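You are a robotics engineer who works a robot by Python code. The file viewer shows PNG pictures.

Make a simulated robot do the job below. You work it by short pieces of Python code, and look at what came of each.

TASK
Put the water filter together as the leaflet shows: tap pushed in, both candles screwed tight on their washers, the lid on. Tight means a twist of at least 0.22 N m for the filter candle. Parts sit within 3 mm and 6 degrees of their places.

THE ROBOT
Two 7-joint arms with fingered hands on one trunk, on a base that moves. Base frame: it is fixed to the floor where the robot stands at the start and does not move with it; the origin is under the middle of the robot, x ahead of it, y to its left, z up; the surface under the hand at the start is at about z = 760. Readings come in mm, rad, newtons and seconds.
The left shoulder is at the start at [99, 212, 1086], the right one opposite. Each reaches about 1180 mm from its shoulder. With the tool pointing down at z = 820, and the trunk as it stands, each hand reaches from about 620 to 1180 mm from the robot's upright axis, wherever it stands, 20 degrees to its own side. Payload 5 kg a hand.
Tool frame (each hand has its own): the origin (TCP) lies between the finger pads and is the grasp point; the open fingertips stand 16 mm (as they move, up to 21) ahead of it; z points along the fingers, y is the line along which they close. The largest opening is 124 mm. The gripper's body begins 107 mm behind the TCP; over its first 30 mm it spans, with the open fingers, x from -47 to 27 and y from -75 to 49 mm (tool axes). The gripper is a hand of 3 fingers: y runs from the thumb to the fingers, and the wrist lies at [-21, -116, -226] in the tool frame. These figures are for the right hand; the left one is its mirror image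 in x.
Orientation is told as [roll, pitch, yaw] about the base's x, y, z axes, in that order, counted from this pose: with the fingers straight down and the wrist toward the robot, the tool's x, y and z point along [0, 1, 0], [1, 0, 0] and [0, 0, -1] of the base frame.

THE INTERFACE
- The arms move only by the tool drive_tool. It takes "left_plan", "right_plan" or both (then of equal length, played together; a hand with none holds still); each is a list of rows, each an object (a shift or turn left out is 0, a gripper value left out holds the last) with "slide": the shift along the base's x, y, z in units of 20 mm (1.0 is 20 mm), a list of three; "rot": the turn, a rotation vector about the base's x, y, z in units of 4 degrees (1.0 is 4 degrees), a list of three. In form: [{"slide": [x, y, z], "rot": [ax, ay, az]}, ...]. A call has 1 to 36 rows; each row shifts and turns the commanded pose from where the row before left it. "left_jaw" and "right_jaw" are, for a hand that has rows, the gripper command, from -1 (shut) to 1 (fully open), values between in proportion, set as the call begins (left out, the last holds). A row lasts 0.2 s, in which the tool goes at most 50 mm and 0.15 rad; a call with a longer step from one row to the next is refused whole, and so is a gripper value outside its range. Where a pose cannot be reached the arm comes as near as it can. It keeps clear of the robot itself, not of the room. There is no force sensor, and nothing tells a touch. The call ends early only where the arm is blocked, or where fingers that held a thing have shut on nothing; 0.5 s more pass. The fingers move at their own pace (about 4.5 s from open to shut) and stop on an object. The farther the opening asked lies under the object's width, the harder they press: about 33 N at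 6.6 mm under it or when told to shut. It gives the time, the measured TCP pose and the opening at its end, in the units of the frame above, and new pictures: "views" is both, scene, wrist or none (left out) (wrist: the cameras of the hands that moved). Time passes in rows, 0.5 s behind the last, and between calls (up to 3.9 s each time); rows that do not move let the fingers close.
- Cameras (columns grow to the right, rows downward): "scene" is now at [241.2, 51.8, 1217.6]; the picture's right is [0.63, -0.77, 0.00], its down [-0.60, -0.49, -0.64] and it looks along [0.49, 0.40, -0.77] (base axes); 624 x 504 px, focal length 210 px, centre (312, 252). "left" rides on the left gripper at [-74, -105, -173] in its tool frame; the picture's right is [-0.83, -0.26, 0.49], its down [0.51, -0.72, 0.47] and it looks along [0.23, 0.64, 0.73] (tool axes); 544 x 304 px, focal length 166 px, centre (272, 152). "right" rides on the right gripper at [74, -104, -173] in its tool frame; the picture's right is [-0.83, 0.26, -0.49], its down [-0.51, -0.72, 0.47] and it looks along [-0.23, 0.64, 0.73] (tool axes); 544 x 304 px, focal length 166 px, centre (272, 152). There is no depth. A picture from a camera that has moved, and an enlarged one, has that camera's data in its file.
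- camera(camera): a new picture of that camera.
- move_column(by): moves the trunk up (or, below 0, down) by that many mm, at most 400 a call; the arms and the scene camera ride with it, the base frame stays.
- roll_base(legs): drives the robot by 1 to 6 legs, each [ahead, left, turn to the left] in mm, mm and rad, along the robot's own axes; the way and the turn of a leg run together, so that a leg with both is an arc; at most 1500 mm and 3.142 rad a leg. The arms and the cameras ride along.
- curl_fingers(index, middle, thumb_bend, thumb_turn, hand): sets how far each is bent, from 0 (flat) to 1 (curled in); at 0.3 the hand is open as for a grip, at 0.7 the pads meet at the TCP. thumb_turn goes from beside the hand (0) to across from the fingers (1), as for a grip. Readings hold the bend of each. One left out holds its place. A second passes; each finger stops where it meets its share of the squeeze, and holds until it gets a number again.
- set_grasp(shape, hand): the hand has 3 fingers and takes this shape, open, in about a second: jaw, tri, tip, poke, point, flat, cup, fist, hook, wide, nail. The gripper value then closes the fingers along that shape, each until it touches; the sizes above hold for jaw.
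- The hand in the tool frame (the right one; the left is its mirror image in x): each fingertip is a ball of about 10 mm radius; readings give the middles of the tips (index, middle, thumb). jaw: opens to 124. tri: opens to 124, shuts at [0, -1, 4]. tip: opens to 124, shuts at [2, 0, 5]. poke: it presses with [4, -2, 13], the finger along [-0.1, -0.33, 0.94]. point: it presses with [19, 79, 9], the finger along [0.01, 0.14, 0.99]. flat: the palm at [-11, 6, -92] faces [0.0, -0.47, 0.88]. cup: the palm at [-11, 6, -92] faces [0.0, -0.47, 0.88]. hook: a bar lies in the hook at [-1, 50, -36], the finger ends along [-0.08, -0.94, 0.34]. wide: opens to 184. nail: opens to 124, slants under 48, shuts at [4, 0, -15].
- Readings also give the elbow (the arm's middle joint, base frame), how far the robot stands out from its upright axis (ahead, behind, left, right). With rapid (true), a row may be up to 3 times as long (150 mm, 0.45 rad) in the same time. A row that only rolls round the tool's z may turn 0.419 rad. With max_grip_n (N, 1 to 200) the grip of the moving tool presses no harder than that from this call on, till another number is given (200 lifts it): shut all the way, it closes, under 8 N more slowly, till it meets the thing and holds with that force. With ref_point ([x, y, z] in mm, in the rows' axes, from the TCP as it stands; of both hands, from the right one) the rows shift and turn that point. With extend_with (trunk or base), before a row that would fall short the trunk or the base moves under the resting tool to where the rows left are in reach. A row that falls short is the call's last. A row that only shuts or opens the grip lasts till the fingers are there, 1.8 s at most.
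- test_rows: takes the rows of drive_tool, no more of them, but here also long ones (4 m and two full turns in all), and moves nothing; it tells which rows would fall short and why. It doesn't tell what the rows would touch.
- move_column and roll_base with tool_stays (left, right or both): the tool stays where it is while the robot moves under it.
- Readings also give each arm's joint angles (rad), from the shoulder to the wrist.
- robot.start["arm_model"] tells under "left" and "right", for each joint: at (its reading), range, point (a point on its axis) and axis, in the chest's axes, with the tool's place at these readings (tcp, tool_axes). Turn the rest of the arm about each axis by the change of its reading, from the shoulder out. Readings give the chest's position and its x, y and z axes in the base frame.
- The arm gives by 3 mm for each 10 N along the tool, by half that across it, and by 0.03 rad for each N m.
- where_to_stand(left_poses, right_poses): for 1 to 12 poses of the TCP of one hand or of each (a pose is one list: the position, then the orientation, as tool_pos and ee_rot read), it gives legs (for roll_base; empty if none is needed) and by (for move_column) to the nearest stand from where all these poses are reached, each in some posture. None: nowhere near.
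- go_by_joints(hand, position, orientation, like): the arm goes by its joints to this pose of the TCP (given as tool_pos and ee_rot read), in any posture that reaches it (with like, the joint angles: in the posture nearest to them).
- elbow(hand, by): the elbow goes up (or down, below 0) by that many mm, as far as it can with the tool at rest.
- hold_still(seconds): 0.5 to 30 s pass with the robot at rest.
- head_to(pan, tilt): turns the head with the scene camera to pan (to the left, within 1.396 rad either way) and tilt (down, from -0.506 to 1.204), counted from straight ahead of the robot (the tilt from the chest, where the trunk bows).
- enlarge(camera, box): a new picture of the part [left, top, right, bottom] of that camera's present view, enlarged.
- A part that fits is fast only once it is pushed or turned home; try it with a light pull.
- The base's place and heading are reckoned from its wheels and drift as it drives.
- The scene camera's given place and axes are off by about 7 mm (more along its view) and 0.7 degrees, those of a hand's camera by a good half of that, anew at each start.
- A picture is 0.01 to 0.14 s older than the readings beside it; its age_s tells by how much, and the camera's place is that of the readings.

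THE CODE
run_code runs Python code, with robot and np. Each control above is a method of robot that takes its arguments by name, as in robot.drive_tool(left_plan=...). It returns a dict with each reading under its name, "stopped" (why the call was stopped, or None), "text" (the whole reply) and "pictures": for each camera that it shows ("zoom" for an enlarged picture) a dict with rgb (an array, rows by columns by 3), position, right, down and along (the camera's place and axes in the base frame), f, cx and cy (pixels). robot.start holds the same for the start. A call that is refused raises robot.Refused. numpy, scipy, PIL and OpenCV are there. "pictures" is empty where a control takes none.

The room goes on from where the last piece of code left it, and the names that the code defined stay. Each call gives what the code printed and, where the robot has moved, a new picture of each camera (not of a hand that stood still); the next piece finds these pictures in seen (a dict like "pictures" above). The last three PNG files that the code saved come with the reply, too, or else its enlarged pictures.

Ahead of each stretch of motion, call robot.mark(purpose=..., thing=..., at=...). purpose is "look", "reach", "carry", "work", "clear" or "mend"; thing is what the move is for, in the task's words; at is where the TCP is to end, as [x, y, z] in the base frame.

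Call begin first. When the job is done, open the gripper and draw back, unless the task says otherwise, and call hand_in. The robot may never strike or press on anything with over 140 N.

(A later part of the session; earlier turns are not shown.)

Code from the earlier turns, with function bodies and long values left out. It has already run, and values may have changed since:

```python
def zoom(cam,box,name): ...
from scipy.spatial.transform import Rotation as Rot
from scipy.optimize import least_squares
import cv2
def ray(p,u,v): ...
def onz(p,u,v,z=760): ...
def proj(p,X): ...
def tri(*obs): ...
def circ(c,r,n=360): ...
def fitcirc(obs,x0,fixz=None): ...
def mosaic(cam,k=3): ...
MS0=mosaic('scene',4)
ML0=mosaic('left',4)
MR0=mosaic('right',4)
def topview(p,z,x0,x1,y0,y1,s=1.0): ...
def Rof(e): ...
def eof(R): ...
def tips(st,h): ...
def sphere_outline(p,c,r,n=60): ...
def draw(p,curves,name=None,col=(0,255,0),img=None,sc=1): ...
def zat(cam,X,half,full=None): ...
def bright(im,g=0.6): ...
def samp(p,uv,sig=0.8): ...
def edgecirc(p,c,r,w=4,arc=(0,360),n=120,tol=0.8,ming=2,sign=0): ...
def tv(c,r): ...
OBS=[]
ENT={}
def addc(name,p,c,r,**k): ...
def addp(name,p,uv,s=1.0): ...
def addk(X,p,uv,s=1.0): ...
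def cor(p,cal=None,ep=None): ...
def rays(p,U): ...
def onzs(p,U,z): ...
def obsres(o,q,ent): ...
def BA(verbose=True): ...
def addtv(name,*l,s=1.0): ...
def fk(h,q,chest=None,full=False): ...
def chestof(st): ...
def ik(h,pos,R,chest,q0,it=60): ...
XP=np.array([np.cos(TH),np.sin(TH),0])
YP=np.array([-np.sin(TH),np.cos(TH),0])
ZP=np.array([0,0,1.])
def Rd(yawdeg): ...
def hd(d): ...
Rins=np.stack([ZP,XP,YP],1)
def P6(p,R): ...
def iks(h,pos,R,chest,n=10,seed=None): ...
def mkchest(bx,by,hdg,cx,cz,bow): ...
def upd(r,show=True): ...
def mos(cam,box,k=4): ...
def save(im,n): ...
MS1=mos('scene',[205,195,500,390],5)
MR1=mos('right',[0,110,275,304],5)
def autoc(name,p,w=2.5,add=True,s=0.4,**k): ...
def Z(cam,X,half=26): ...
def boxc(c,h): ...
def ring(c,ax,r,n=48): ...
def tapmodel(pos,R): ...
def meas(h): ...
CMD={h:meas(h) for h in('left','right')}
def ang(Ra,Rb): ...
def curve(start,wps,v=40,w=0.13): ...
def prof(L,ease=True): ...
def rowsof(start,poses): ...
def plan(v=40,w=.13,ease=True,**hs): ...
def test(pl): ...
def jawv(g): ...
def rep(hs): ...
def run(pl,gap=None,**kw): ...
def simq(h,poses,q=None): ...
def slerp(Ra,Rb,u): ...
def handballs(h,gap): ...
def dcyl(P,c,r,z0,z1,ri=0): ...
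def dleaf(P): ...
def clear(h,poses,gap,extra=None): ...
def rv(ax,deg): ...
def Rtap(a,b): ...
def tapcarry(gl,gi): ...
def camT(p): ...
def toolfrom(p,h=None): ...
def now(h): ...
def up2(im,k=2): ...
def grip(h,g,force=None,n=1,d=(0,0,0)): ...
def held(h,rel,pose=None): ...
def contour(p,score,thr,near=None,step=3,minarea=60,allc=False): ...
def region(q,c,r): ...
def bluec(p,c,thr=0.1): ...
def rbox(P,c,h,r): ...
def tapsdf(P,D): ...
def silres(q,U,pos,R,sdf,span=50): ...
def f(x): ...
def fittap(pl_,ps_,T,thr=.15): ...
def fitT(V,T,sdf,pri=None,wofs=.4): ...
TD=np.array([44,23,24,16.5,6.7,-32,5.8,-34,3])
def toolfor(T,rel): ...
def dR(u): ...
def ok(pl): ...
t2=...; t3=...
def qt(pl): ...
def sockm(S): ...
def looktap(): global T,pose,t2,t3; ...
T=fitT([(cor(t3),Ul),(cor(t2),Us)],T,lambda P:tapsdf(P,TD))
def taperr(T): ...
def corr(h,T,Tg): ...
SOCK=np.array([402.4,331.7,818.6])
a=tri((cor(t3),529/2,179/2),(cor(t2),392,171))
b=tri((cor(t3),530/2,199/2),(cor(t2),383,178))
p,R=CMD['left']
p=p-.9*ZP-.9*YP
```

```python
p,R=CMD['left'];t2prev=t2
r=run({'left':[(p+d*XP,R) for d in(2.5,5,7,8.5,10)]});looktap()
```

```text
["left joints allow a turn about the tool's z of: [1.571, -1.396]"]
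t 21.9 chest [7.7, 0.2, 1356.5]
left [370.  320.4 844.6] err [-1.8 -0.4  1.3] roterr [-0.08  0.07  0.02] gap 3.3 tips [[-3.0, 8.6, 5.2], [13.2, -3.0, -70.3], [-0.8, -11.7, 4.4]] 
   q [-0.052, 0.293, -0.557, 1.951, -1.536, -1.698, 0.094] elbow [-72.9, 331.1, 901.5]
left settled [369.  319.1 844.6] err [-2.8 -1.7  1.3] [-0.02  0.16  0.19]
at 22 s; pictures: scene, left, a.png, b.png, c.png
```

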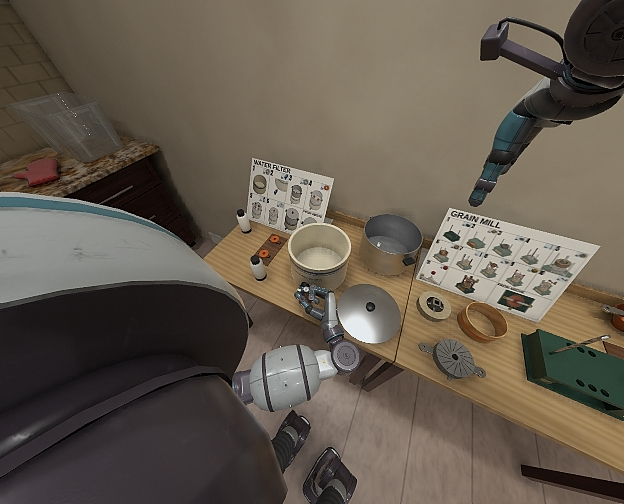

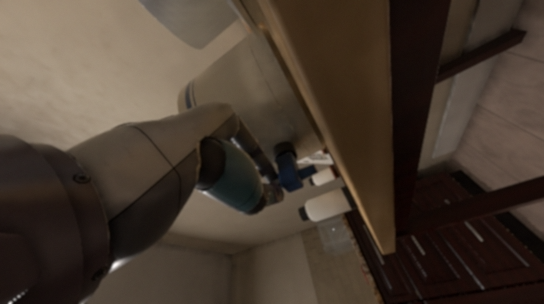

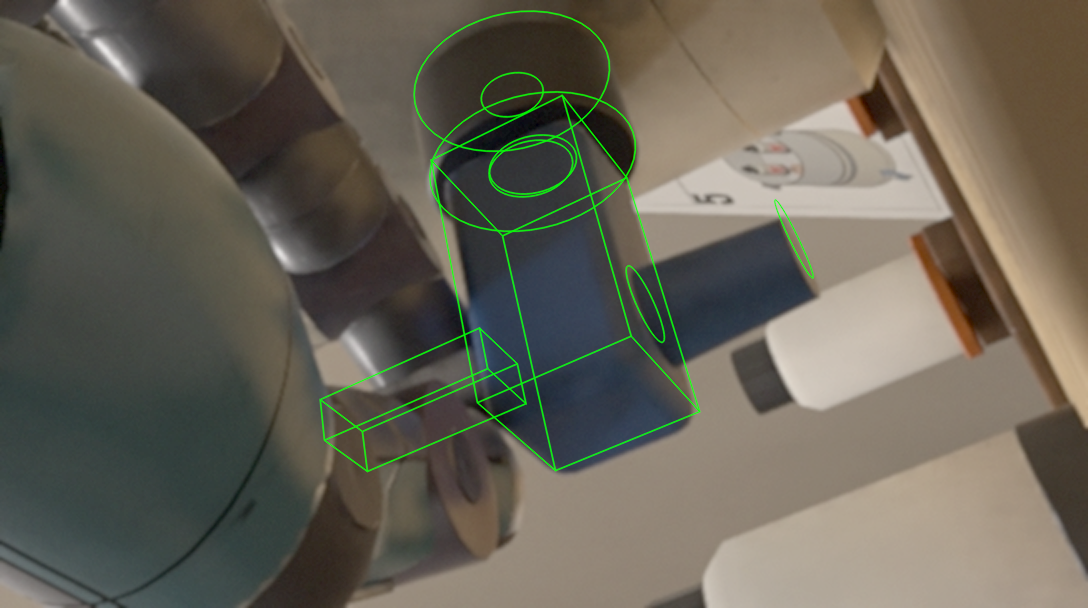

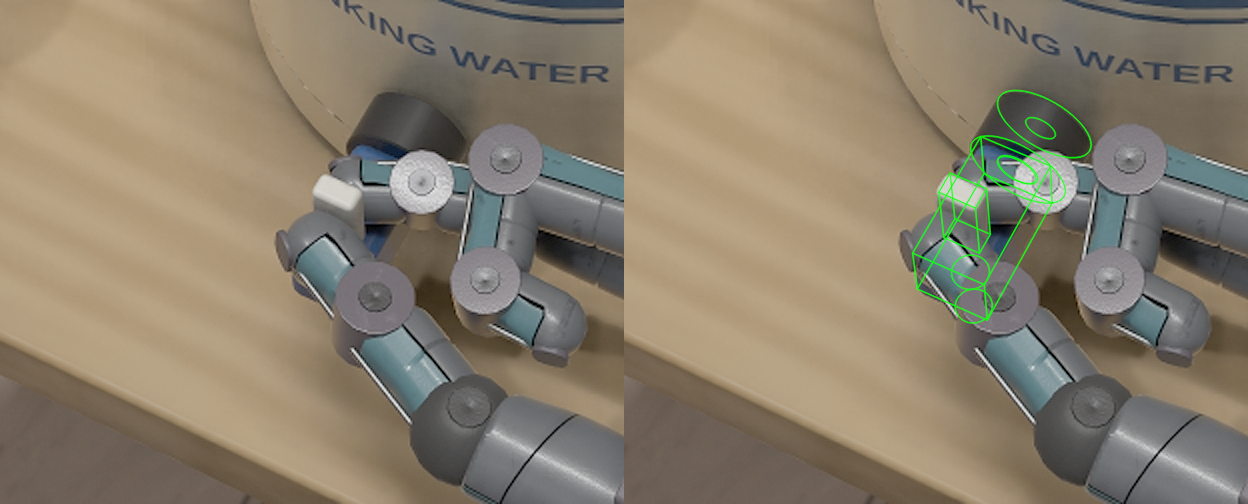

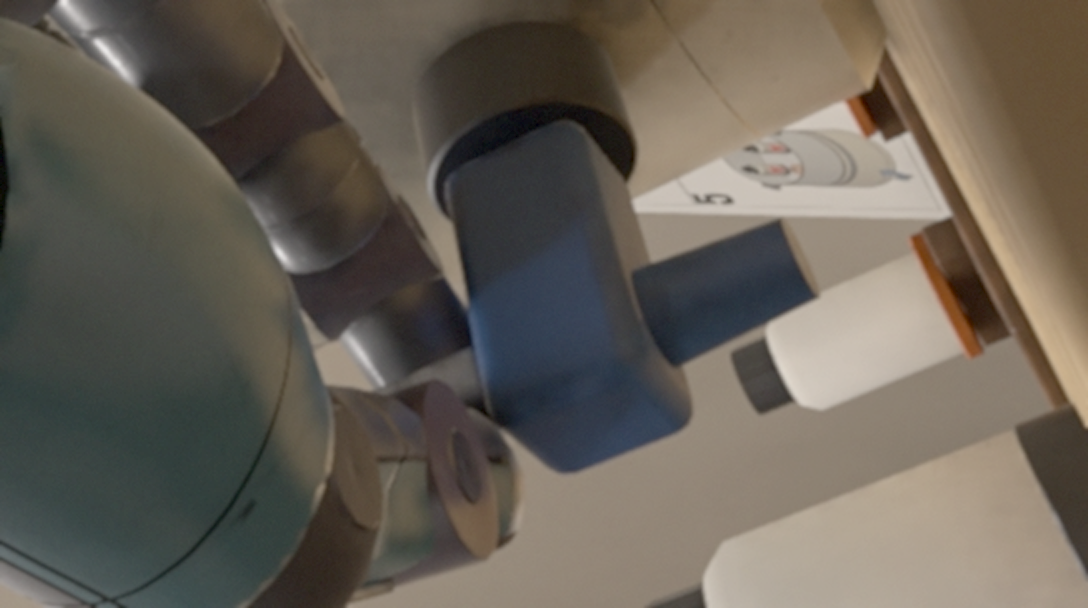

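```python
def socksdf(P):
    a=np.hypot(P[...,0],P[...,2])-16.0;b=np.maximum(.8-P[...,1],P[...,1]-19)
    return np.hypot(np.maximum(a,0),np.maximum(b,0))+np.minimum(np.maximum(a,b),0)-.8
def tapgap(p,Ut,Usk,Uface):
    q=cor(p)
    def f(x):
        S=SOCK+x[:3];R=Rins@Rot.from_rotvec(np.radians(x[3:6])).as_matrix();pos=S+8*XP-R[:,1]*(8+x[6])+x[7]*ZP+x[8]*YP
        d=rays(q,Uface);X=q['position']+d*(((S+.4*XP-q['position'])@XP)/(d@XP))[:,None]
        return np.r_[silres(q,Ut,pos,R,lambda P:tapsdf(P,TD))/.25,silres(q,Usk,S,Rins,socksdf)/.25,(np.linalg.norm(X-S,axis=1)-16.5)/.25,x[:3]/2,x[7:9]/.3]
    s=least_squares(f,np.zeros(9));sd=np.sqrt(np.diag(np.linalg.inv(s.jac.T@s.jac)));print('sock',s.x[:3],'rot',s.x[3:6],'gap',s.x[6].round(2),'+-',sd[6].round(2),'lat',s.x[7:],np.std(s.fun).round(2))
tapgap(t3,np.array([(447,188),(455,172),(500,150),(540,128),(565,119),(585,130),(610,163),(627,185),(638,228),(648,263),(690,251),(740,234),(783,220),(803,255),(818,296),(770,320),(720,345),(684,364),(691,400),(686,423),(640,444),(575,470),(552,467),(520,440),(490,410),(475,335),(460,255)])/2,np.array([(416,115),(420,150),(428,190),(612,75),(625,110),(636,150),(631,175)])/2,np.array([(532,103),(470,125),(595,108)])/2)
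```

```text
sock [-1.456  0.419  0.655] rot [-2.213  1.058  0.327] gap 0.33 +- 0.41 lat [-0.022 -0.121] 2.91
at 22 s; pictures: none, as the robot has not moved
```

```python
def shift(pa,pb,box):
    l,t,r_,b=box;A=cv2.cvtColor(pa['rgb'],cv2.COLOR_RGB2GRAY).astype(np.float32);B=cv2.cvtColor(pb['rgb'],cv2.COLOR_RGB2GRAY).astype(np.float32)
    A=cv2.GaussianBlur(A,(0,0),1.2)-cv2.GaussianBlur(A,(0,0),8);B=cv2.GaussianBlur(B,(0,0),1.2)-cv2.GaussianBlur(B,(0,0),8)
    m=cv2.matchTemplate(B,A[t:b,l:r_],cv2.TM_CCOEFF_NORMED);m4=cv2.resize(m,None,fx=5,fy=5,interpolation=cv2.INTER_CUBIC);y,x=np.unravel_index(m4.argmax(),m4.shape)
    return np.array([(x-2)/5-l-(pb['cx']-pa['cx']),(y-2)/5-t-(pb['cy']-pa['cy']),m.max()]).round(2)
print('crock',shift(t2prev,t2,(400,30,590,85)))
ref1=Z('scene',ENT['stone'][:3],26);t2b=t2
p,R=CMD['left']
r=run({'left':[(p+d*XP,R) for d in(2,3.5,3.5)]});looktap()
ref2=Z('scene',ENT['stone'][:3],26)
print('crock',shift(t2prev,t2,(400,30,590,85)),'ref',shift(ref1,ref2,(200,150,420,350)))
```

```text
crock [ 0.6  -1.2   0.98]
["left joints allow a turn about the tool's z of: [1.571, -1.396]"]
t 22.6 chest [6.8, -0.8, 1356.7]
left [369.4 320.5 844.6] err [-5.8 -1.1  1.3] roterr [0.09 0.1  0.26] gap 2.8 tips [[-3.0, 9.0, 3.9], [13.2, -3.0, -70.3], [-1.1, -13.2, 4.6]] 
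   q [-0.049, 0.29, -0.557, 1.948, -1.534, -1.698, 0.093] elbow [-70.3, 331.0, 896.7]
left settled [370.1 318.2 844.6] err [-5.1 -3.5  1.3] [-0.1   0.21  0.25]
crock [ 1.6  -1.6   0.97] ref [-0.4  -0.6   0.98]
at 23 s; pictures: scene, a.png, b.png, c.png
```

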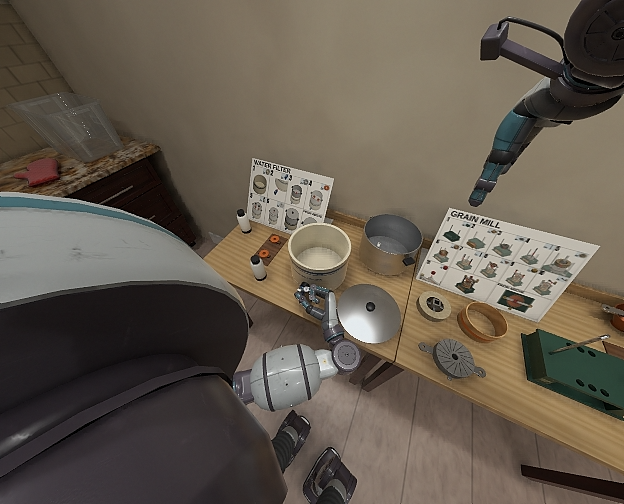

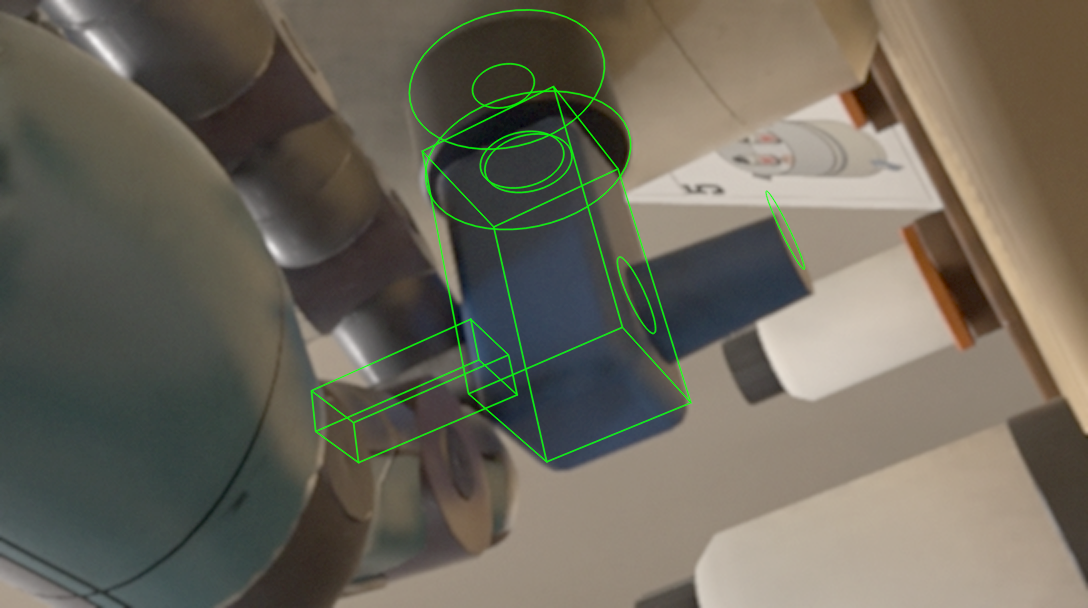

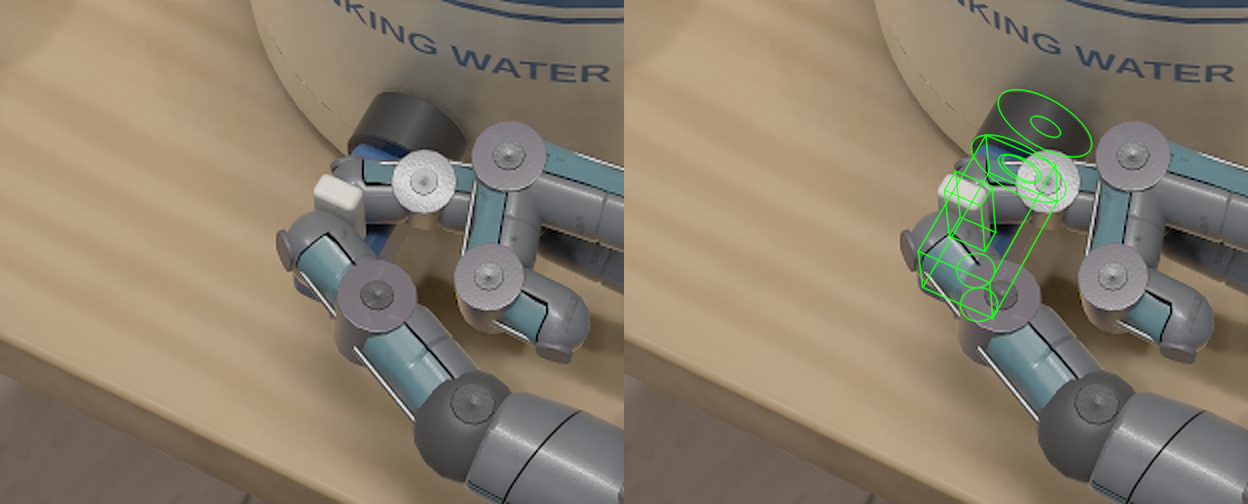

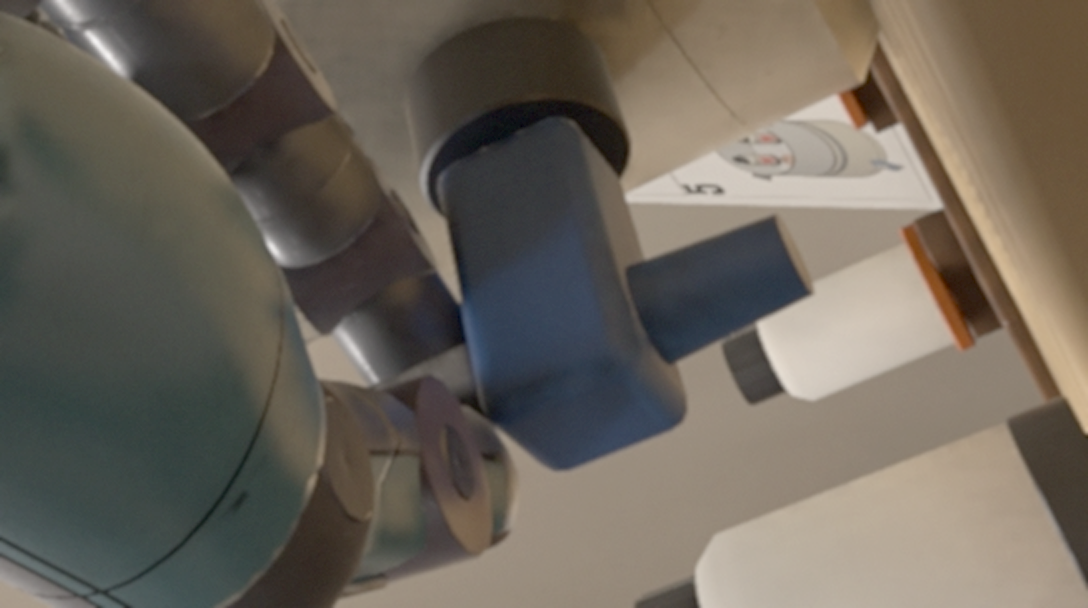

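```python
j1=Z('left',SOCK,24);save(bright(up2(j1['rgb']),.45),'a')
j2=Z('scene',SOCK,14);save(bright(up2(j2['rgb']),.5),'b')
pr=robot.camera(camera='right')['pictures']['right'];print(proj(pr,SOCK))
j3=Z('right',SOCK-10*XP,40);save(np.vstack([bright(up2(j3['rgb'])),bright(draw(cor(j3),sockm(SOCK)+tapmodel(SOCK,Rins),sc=2))]),'c')
```

```text
[ 26.258 269.113]
at 23 s; pictures: a.png, b.png, c.png
```

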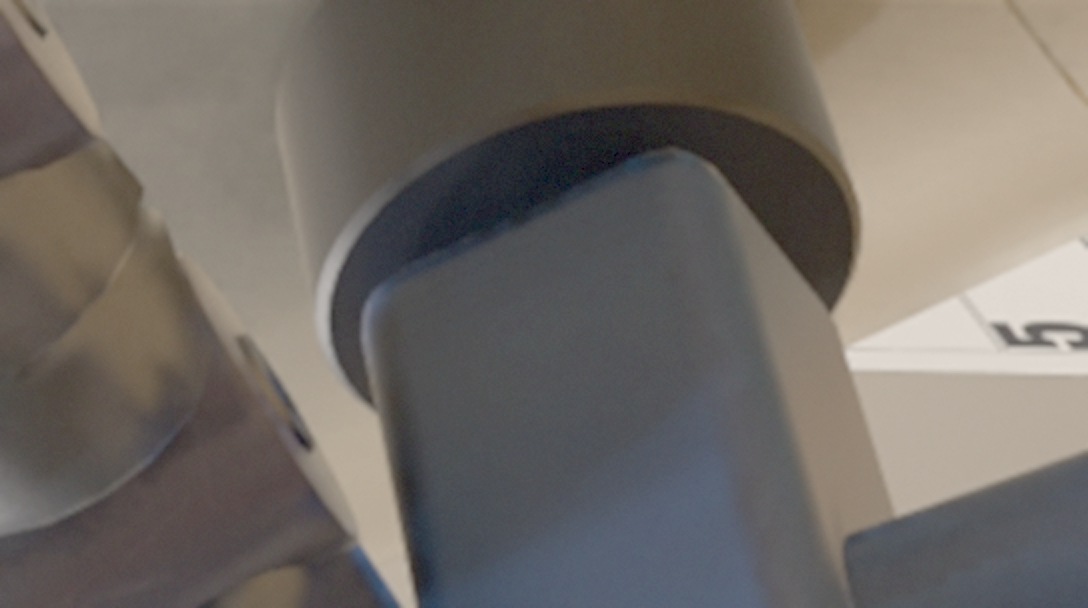

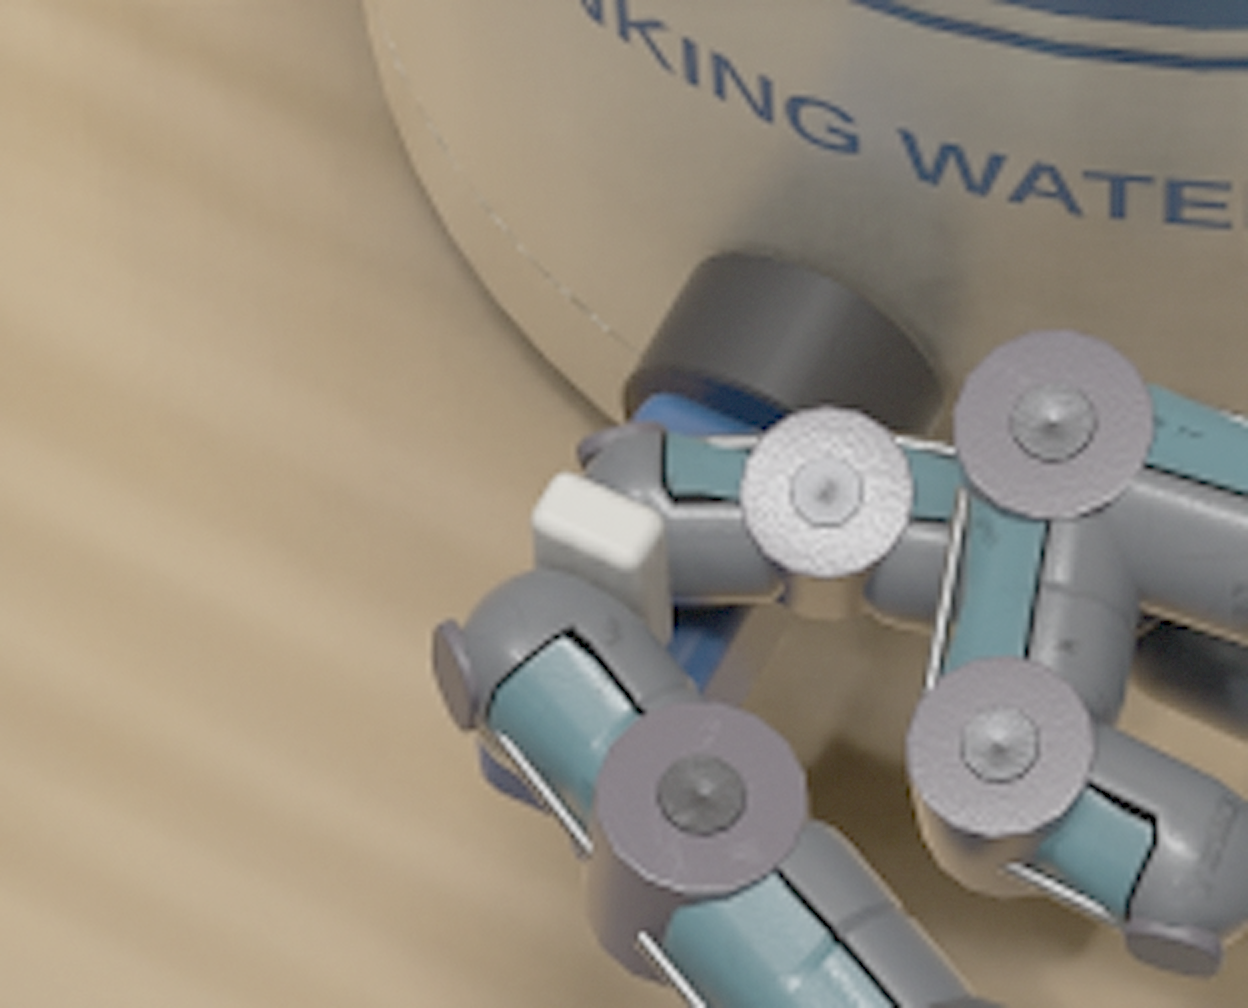

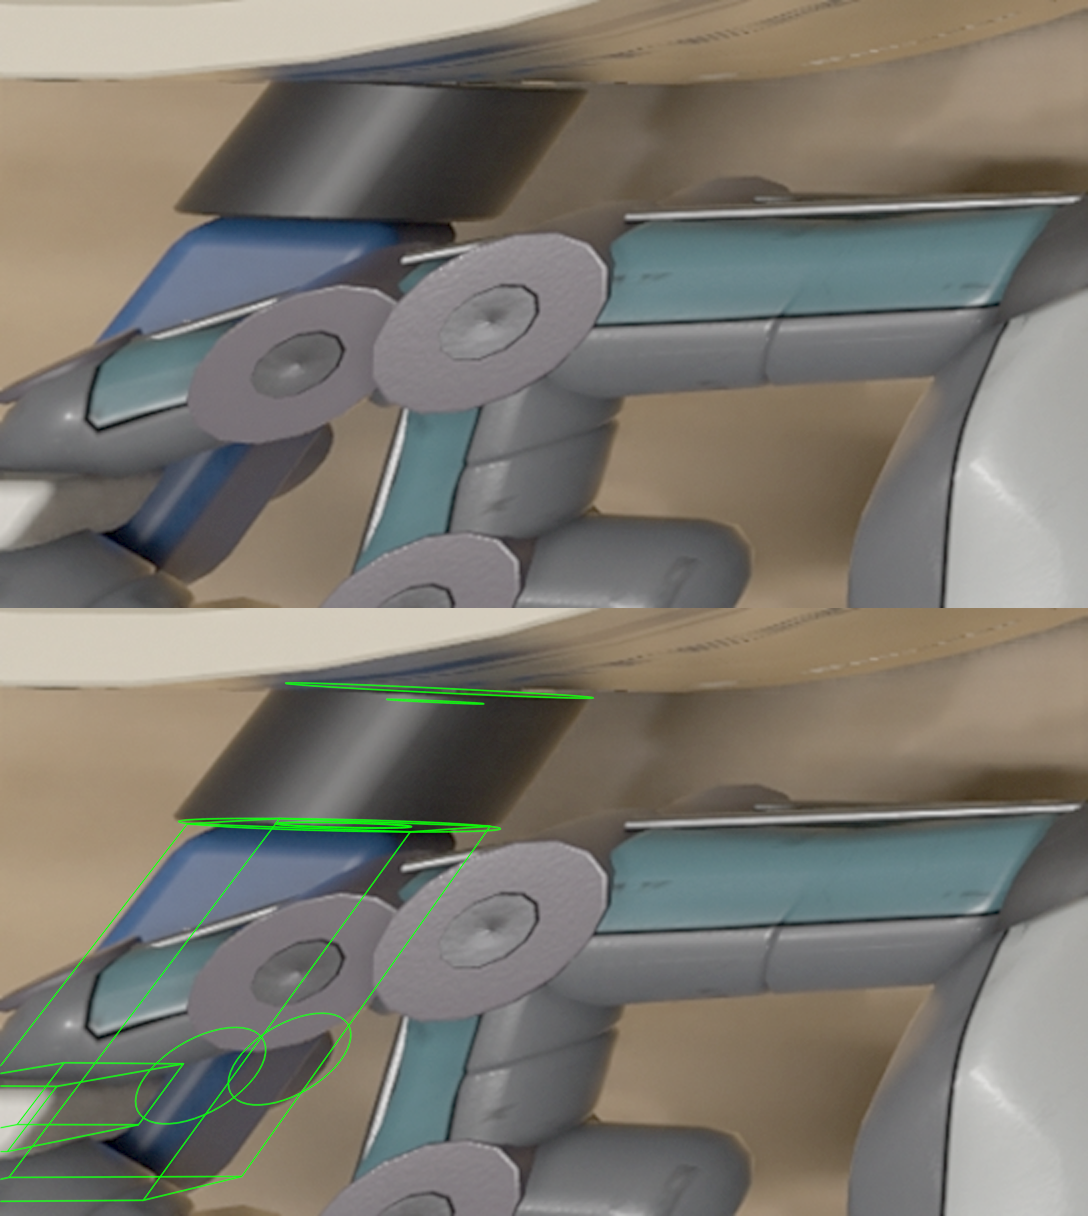

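```python
p,R=CMD['left'];robot.mark(purpose='work',thing='tap',at=[float(v) for v in p-9*XP])
r=run({'left':[(p-d*XP,R) for d in(3.5,6.5,8,9)]});now('left')
j4=Z('right',SOCK-10*XP,40);save(np.vstack([bright(up2(j3['rgb'])),bright(up2(j4['rgb']))]),'c')
```

```text
["left joints allow a turn about the tool's z of: [1.571, -1.396]"]
t 23.7 chest [10.0, 0.7, 1356.8]
left [367.4 318.9 842.7] err [ 1.  -0.5 -0.6] roterr [-0.08  0.07 -0.16] gap 3.0 tips [[-3.4, 10.6, 4.9], [13.2, -3.0, -70.3], [-0.2, -10.0, 3.0]] 
   q [-0.059, 0.293, -0.559, 1.957, -1.539, -1.696, 0.098] elbow [-74.7, 331.1, 897.6]
left settled [367.9 317.2 843.3] err [ 1.5 -2.2 -0. ] [-0.18  0.1  -0.11]
at 24 s; pictures: scene, left, c.png
```

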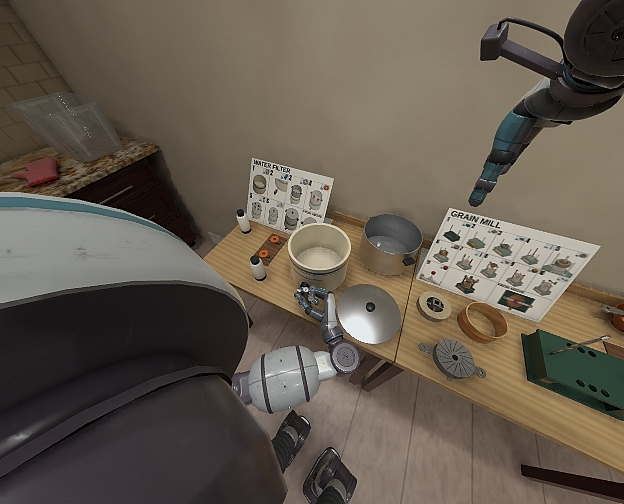

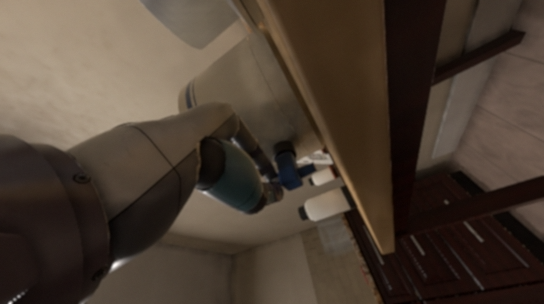

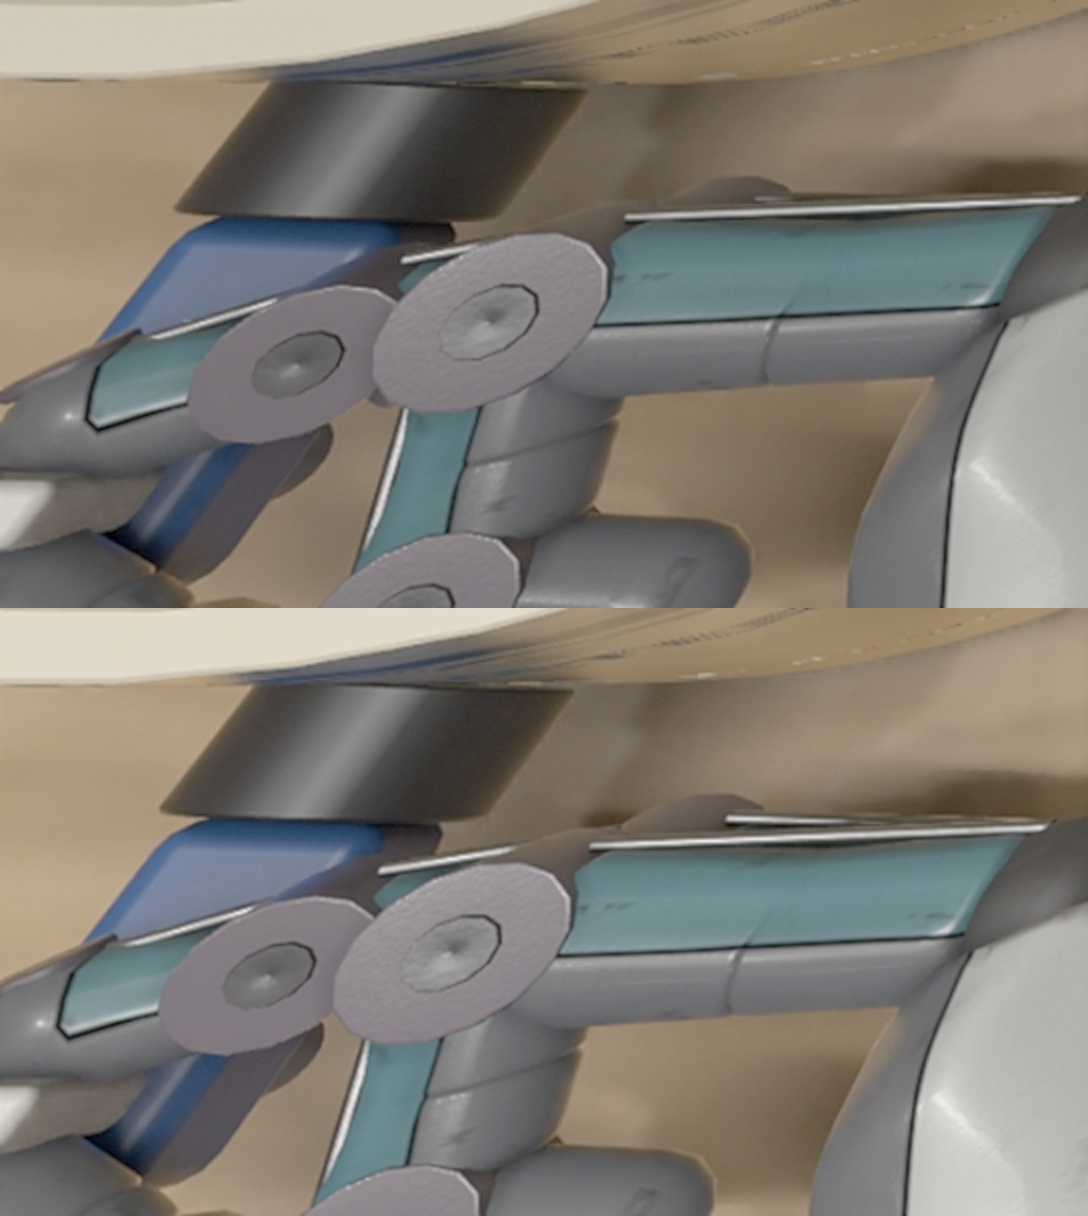

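```python
p,R=CMD['left']
r=run({'left':[(p-d*XP,R) for d in(1,2.2)]});now('left')
j5=Z('right',SOCK-10*XP,40);save(bright(up2(j5['rgb'])),'c')
```

```text
["left joints allow a turn about the tool's z of: [1.571, -1.396]"]
t 24.5 chest [10.0, 0.7, 1356.8]
left [366.  319.6 843.1] err [ 1.7  0.7 -0.2] roterr [-0.08  0.07 -0.16] gap 3.3 tips [[-1.6, 11.9, 5.2], [13.2, -3.0, -70.3], [-0.8, -9.3, 2.3]] 
   q [-0.061, 0.293, -0.559, 1.957, -1.541, -1.696, 0.101] elbow [-76.7, 332.4, 900.1]
left settled [365.8 318.3 844.1] err [ 1.5 -0.7  0.9] [-0.07  0.02 -0.05]
at 25 s; pictures: scene, c.png
```

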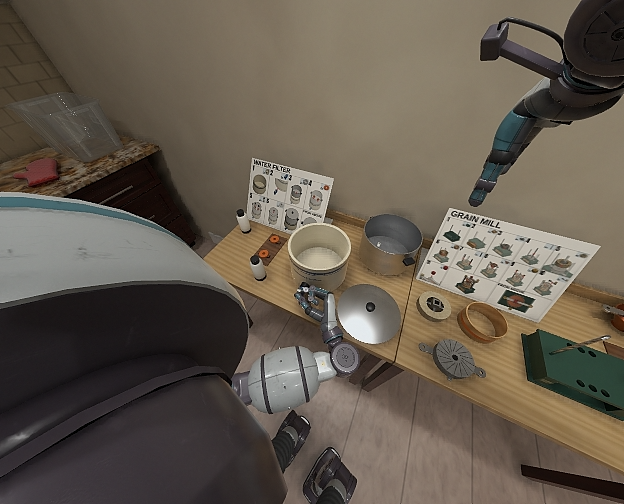

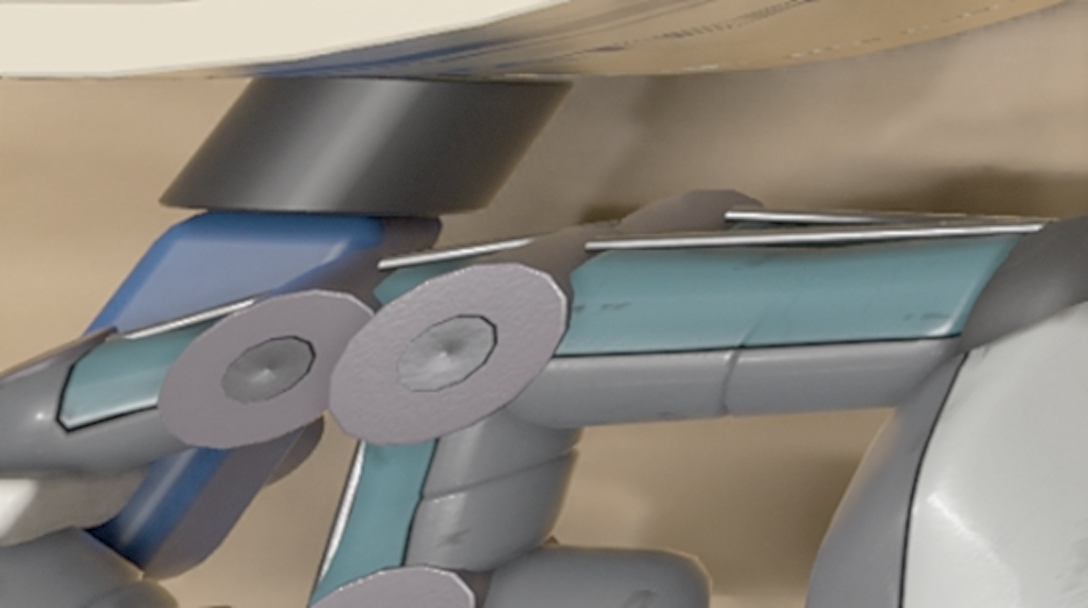

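```python
cR1,cS1=cor(MR1),cor(MS1);s1=ENT['stud1_0'];s2=onz(cR1,975,341,s1[2]);s1r=onz(cR1,911,239,s1[2]);print(s1r,s2,(s1r+s2)/2,np.linalg.norm(s1r-s2),np.degrees(np.arctan2(*(s1r-s2)[[1,0]])))
PC=np.r_[ENT['pot0'][:2],0];CC=np.r_[ENT['crock'][:2],0]
pz=Z('right',PC+[0,0,860],62);ps_=Z('scene',PC+[0,0,850],44)
def potm(c,z0=0): return [circ([c[0],c[1],z+z0],r_) for z,r_ in[(909.4,114),(909.4,110.5),(776,110),(768,114)]]
save(draw(cor(pz),potm(PC),sc=2),'a');save(draw(cor(ps_),potm(PC),sc=2),'b')
A0=95;RR=112
gL=PC+RR*hd(A0)+[0,0,897];gR=PC+RR*hd(A0-180)+[0,0,897]
p,R=CMD['left']
w1=[(p+3*XP-12*YP+[0,0,30],R),(np.array([365,335,985]),Rtap(.97,.62))]
pl1=plan(left=w1);clear('left',pl1['left'],26);clear('left',pl1['left'][-1:],124)
sv=dict(CMD);CMD['left']=w1[-1]
pl2=plan(left=[(np.array([560,345,1035]),Rtap(.55,.3)),(gL+[-25,3,105],slerp(Rd(A0-180),Rtap(.55,.3),.1)),(gL+[0,0,50],Rd(A0-180))],right=[(gR+[-20,-8,130],Rd(A0-8)),(gR+[0,0,50],Rd(A0))]);CMD.update(sv)
clear('left',pl2['left'],80);clear('right',pl2['right'],80)
def handgap(pl):
    (Bl,rl),(Br,rr)=handballs('left',80),handballs('right',80)
    return min((np.linalg.norm((Bl@a[1].T+a[0])[:,None]-(Br@b[1].T+b[0])[None],axis=-1)-rl[:,None]-rr[None]).min() for a,b in zip(pl['left'],pl['right']))
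print(handgap(pl2),len(pl1['left']),len(pl2['left']))
print(qt({'left':pl1['left']+pl2['left'],'right':[CMD['right']]*len(pl1['left'])+pl2['right']}))
```

```text
[807.315 231.96  794.471] [757.281 147.599 794.471] [782.298 189.779 794.471] 98.08213418685501 59.32807285352714
left clearance {'crock': (14, 'row', 0, 'ball', 7), 'lid': (56, 'row', 0, 'ball', 13), 'table': (54, 'row', 0, 'ball', 17)}
left clearance {'crock': (-5, 'row', 0, 'ball', 7)}
left clearance {'crock': (10, 'row', 0, 'ball', 7), 'pot': (46, 'row', 16, 'ball', 1), 'wall': (37, 'row', 16, 'ball', 16)}
right clearance {'pot': (46, 'row', 16, 'ball', 1), 'leaf': (43, 'row', 16, 'ball', 2)}
76.00000000000001 9 17
left hand would fall short: row 19, 20, 21, 22, 23 (row 19: joint 2, 6 at its end (1 is at the shoulder); short by 16.0 mm and 0.087 rad; another posture of the arm reaches the last pose; with extend_with the robot looks for a place from which the rows are in reach)
at 25 s; pictures: scene, a.png, b.png
```

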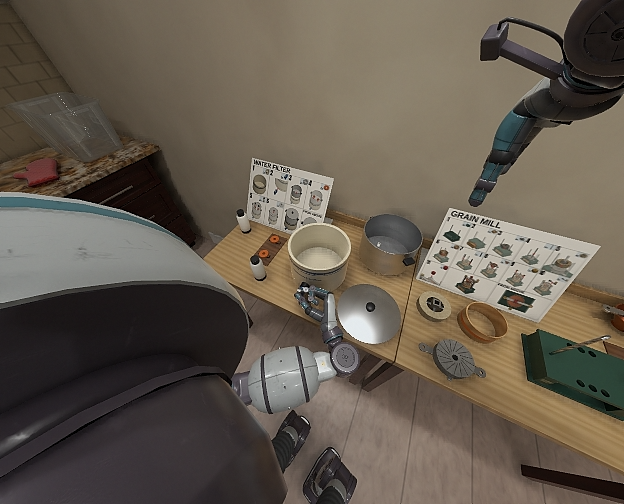

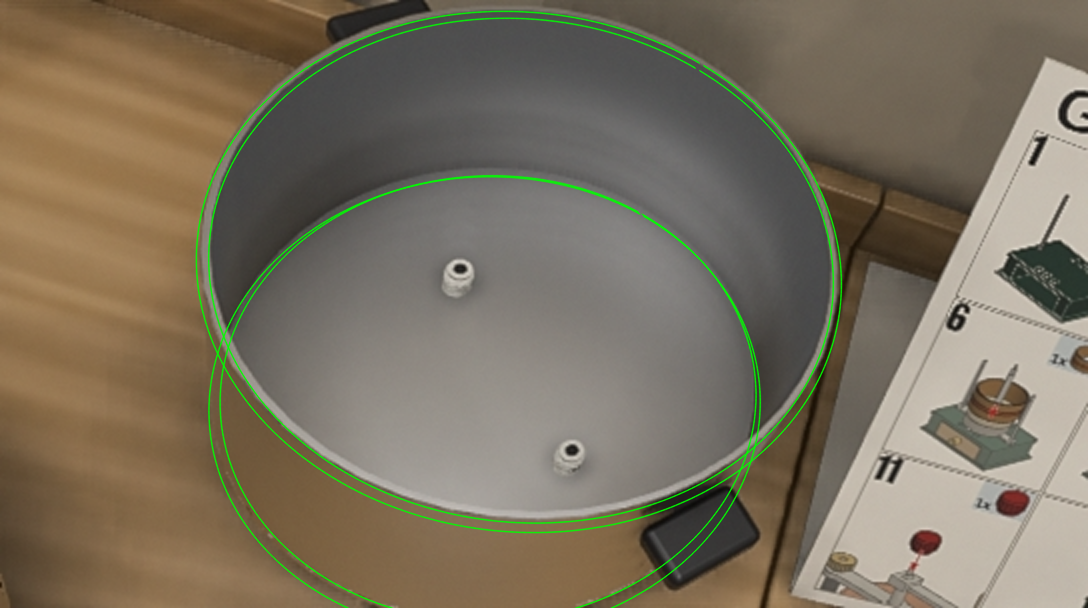

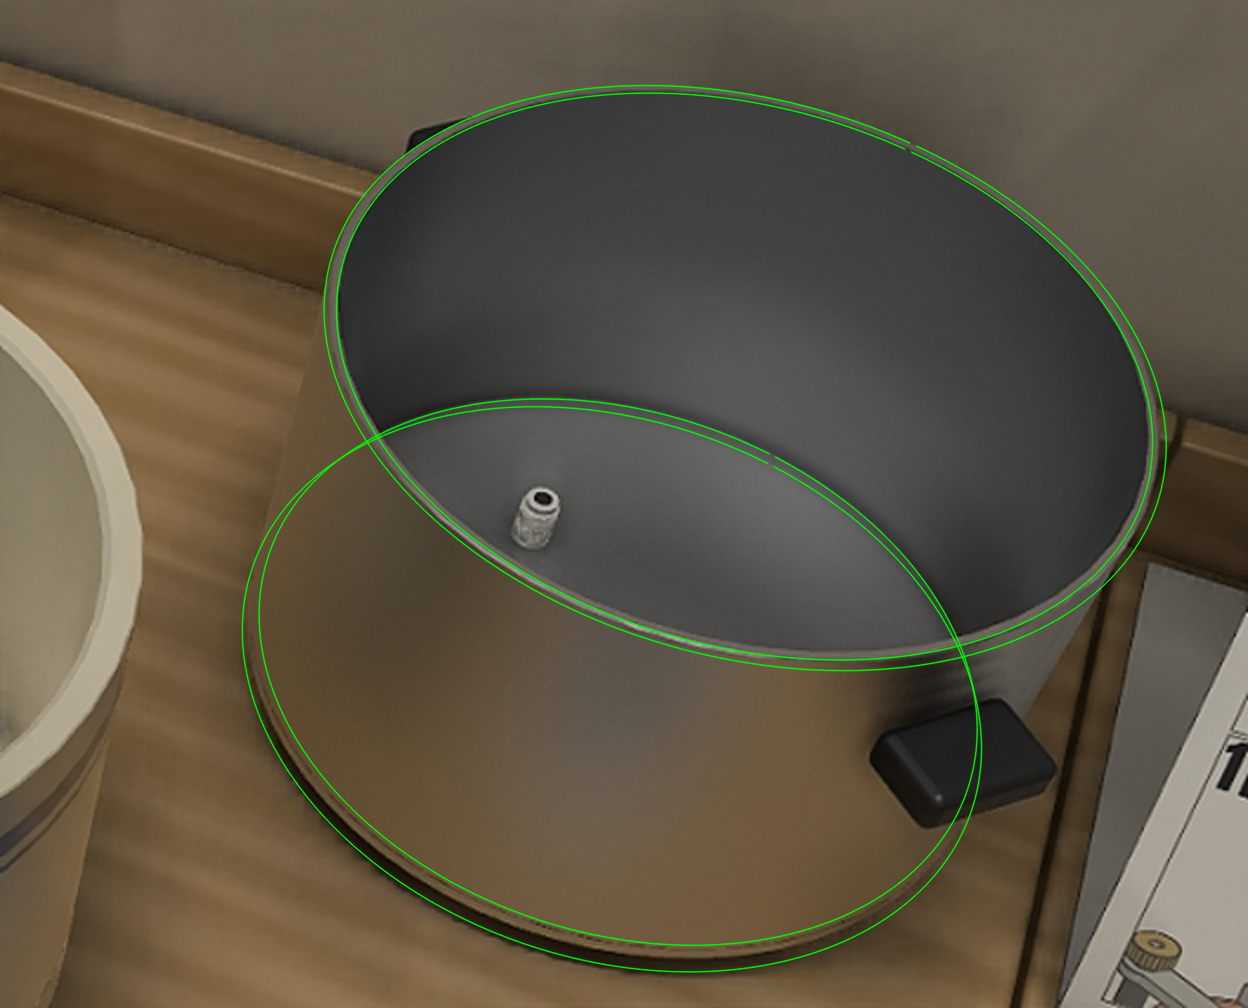

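```python
OBS[:]=[o for o in OBS if o['name'] not in('pot0','boardBR') and not(o['name']=='boardFR' and o['p'] is MS1)]
ENT['pot0']=np.array([782,189,909.4,109.])
for p in(MS0,ML0,MR0,MS1,MR1): autoc('pot0',p,w=3,sign=1,tol=.5,ming=3)
BA()
PC=np.r_[ENT['pot0'][:2],0];CC=np.r_[ENT['crock'][:2],0];RR=110.6
gL=PC+RR*hd(A0)+[0,0,897];gR=PC+RR*hd(A0-180)+[0,0,897]
def mk(b1,a2,b2,x2=540,y2=380):
    p,R=CMD['left'];w1=[(p+3*XP-12*YP+[0,0,30],R),(np.array([370,345,1000]),Rtap(.95,b1))];pl1=plan(left=w1)
    sv=dict(CMD);CMD['left']=w1[-1]
    pl2=plan(left=[(np.array([x2,y2,1030]),Rtap(a2,b2)),(gL+[-25,8,100],slerp(Rd(A0-180),Rtap(a2,b2),.1)),(gL+[0,0,50],Rd(A0-180))],right=[(gR+[-20,-8,130],Rd(A0-8)),(gR+[0,0,50],Rd(A0))]);CMD.update(sv);return pl1,pl2
for a in [(.75,.55,.5),(.75,.35,.4),(.85,.5,.6),(.85,.3,.5),(.9,.6,.75),(.75,.25,.3)]:
    pl1,pl2=mk(*a);print(a,qt({'left':pl1['left']+pl2['left'],'right':[CMD['right']]*len(pl1['left'])+pl2['right']})[:130]);clear('left',pl1['left'][-1:]+pl2['left'],124)
```

```text
pot0 scene 85 [782.1 189.6 109.9] 0.22
pot0 left 76 [781.9 189.4 109.6] 0.25
pot0 right 105 [781.8 189.3 109.9] 0.18
pot0 scene 98 [782.1 189.3 109.8] 0.21
pot0 right 117 [782.1 189.  110. ] 0.19
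scene [ -1.8 -12.   -5.   -4.1   3.1  -1. ] [0.5 0.7 1.2 0.8 0.6 0.9]
left [-0.9 -5.  10.1 -1.8  1.6 -0.4] [1.1 1.1 1.3 0.7 0.6 1. ]
right [ 4.  -2.3 -0.2  3.1  2.1 -0.2] [0.9 0.8 1.2 0.7 0.6 0.9]
{} rms 0.22586663683916494
crock [532.2 364.3 929.  115.7] [0.8 0.6 0.8 0.1]
lid [503.7 105.  770.4 115. ] [0.8 0.6 0.9 0.1]
pot0 [781.9 189.2 909.2 109.8] [0.8 0.7 0.8 0.1]
stone [670.6 -70.1 788.9  54.8] [1.  0.7 0.9 0.1]
millBL [753.1  26.2 764.1] [1.3 0.8 1.6]
lug1 [512.8 -98.8 765. ] [1.1 0.9 1.7]
lug2 [ 554.  -264.   765.2] [1.3 1.1 1.7]
hole [ 533.5 -181.4  788.3] [1.2 1.  1.7]
boardFR [404.7 549.7 761.8] [1.2 1.5 2.2]
redknob [788.7 -14.1 807.4] [1.5 0.8 1.8]
redknob2 [812.3 -38.9 838.7] [1.4 0.8 1.4]
cA [353.9 532.5 882.2] [0.9 1.1 1.4]
cB [490.6 796.9 882. ] [1.4 2.3 1.8]
w1 [436.5 601.8 779.4  20.8] [0.9 0.9 1.  0.1]
w2 [528.9 629.3 779.2  21. ] [0.9 0.9 1.  0.1]
millTL [ 900.    62.9 1023.4] [2.6 0.9 2.2]
stud1_0 [807.2 232.1 794.2] [1.7 0.9 2.2]
standc [833.3 508.  761.6] [2.  1.7 2.7]
sock [402.5 332.1 818.8] [0.9 0.8 1.3]
 res known scene [1.3 0.6] 1.3
 res known scene [ 1.  -0.8] 1.0
 res known scene [0.4 0.2] 0.4
 res known scene [-0.4  0.9] 0.9
 res known left [-1.1  0.2] 1.1
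 res known left [-0.7  0.3] 0.7
 res known left [0. 1.] 1.0
 res known right [1.4 0.1] 1.4
 res known right [ 0.1 -0.5] 0.5
 res known right [-0.4 -0. ] 0.4
(0.75, 0.55, 0.5) every row is in reach
left clearance {'crock': (19, 'row', 0, 'ball', 9), 'wall': (36, 'row', 18, 'ball', 16)}
(0.75, 0.35, 0.4) left hand would fall short: row 10, 11, 12, 13, 14, 15 (row 10: joint 4 at its end (1 is at the shoulder); short by 12.0 mm and 0.
left clearance {'crock': (19, 'row', 0, 'ball', 9), 'wall': (36, 'row', 18, 'ball', 16)}
(0.85, 0.5, 0.6) every row is in reach
left clearance {'crock': (29, 'row', 0, 'ball', 9), 'wall': (36, 'row', 19, 'ball', 16)}
(0.85, 0.3, 0.5) left hand would fall short: row 9, 10, 11, 12, 13, 14, 15, 16 (row 9: joint 4 at its end (1 is at the shoulder); short by 6.0 mm a
left clearance {'crock': (29, 'row', 0, 'ball', 9), 'wall': (36, 'row', 19, 'ball', 16)}
(0.9, 0.6, 0.75) every row is in reach
left clearance {'crock': (34, 'row', 0, 'ball', 9), 'wall': (36, 'row', 19, 'ball', 16)}
(0.75, 0.25, 0.3) left hand would fall short: row 10, 11, 12, 13, 14, 15, 16, 17 (row 10: joint 4 at its end (1 is at the shoulder); short by 9.0 mm
left clearance {'crock': (19, 'row', 0, 'ball', 9), 'wall': (36, 'row', 20, 'ball', 16)}
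at 25 s; pictures: scene
```

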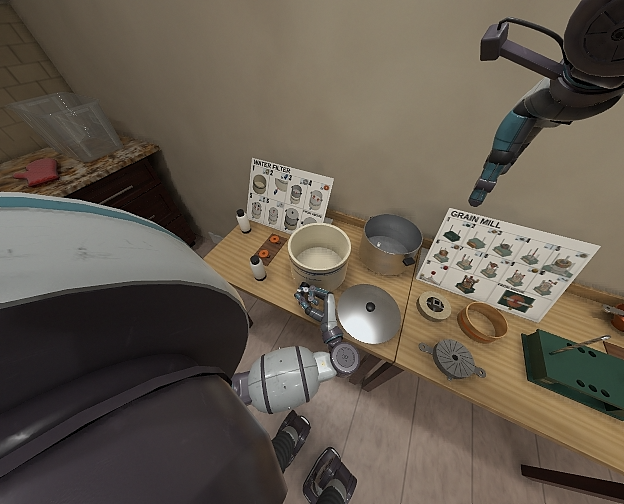

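```python
robot.mark(purpose='clear',thing='tap',at=[370,345,1000])
r=grip('left',24,d=3.5*XP)
p,R=CMD['left'];w1=[(p-12*YP-2*XP+[0,0,30],R),(np.array([370,345,1000]),Rtap(.95,.87))]
pl1=plan(left=w1);clear('left',pl1['left'],24);r=run(pl1)
t2=Z('scene',SOCK-20*XP,22);j5=Z('right',SOCK-20*XP,45)
save(bright(draw(cor(t2),tapmodel(SOCK,Rins),sc=1.5)),'a');save(bright(up2(j5['rgb'])),'c')
```

```text
["left joints allow a turn about the tool's z of: [1.571, -1.396]"]
t 25.4 chest [9.2, -0.2, 1357.5]
left [367.5 319.2 845.2] err [-0.2 -0.6  1.9] roterr [-0.11 -0.11 -0.1 ] gap 13.3 tips [[-3.9, 14.9, 5.0], [13.2, -3.0, -70.3], [-1.3, -12.6, 3.0]] 
   q [-0.059, 0.291, -0.559, 1.957, -1.541, -1.696, 0.098] elbow [-77.6, 329.6, 901.9]
left clearance {'crock': (14, 'row', 2, 'ball', 7), 'lid': (56, 'row', 0, 'ball', 13), 'table': (54, 'row', 0, 'ball', 17)}
["left joints allow a turn about the tool's z of: [2.094, -2.269]"]
t 27.3 chest [9.5, -0.5, 1357.0]
left [ 370.8  344.8 1003.9] err [ 0.8 -0.2  3.9] roterr [-0.12 -0.16 -0.2 ] gap 26.7 tips [[-2.2, 22.2, 4.5], [13.5, -4.8, -56.6], [0.3, -23.6, 2.7]] 
   q [-0.014, 0.297, -0.464, 2.374, -1.325, -1.705, -0.579] elbow [-53.8, 334.7, 896.5]
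at 27 s; pictures: scene, left, a.png, c.png
```

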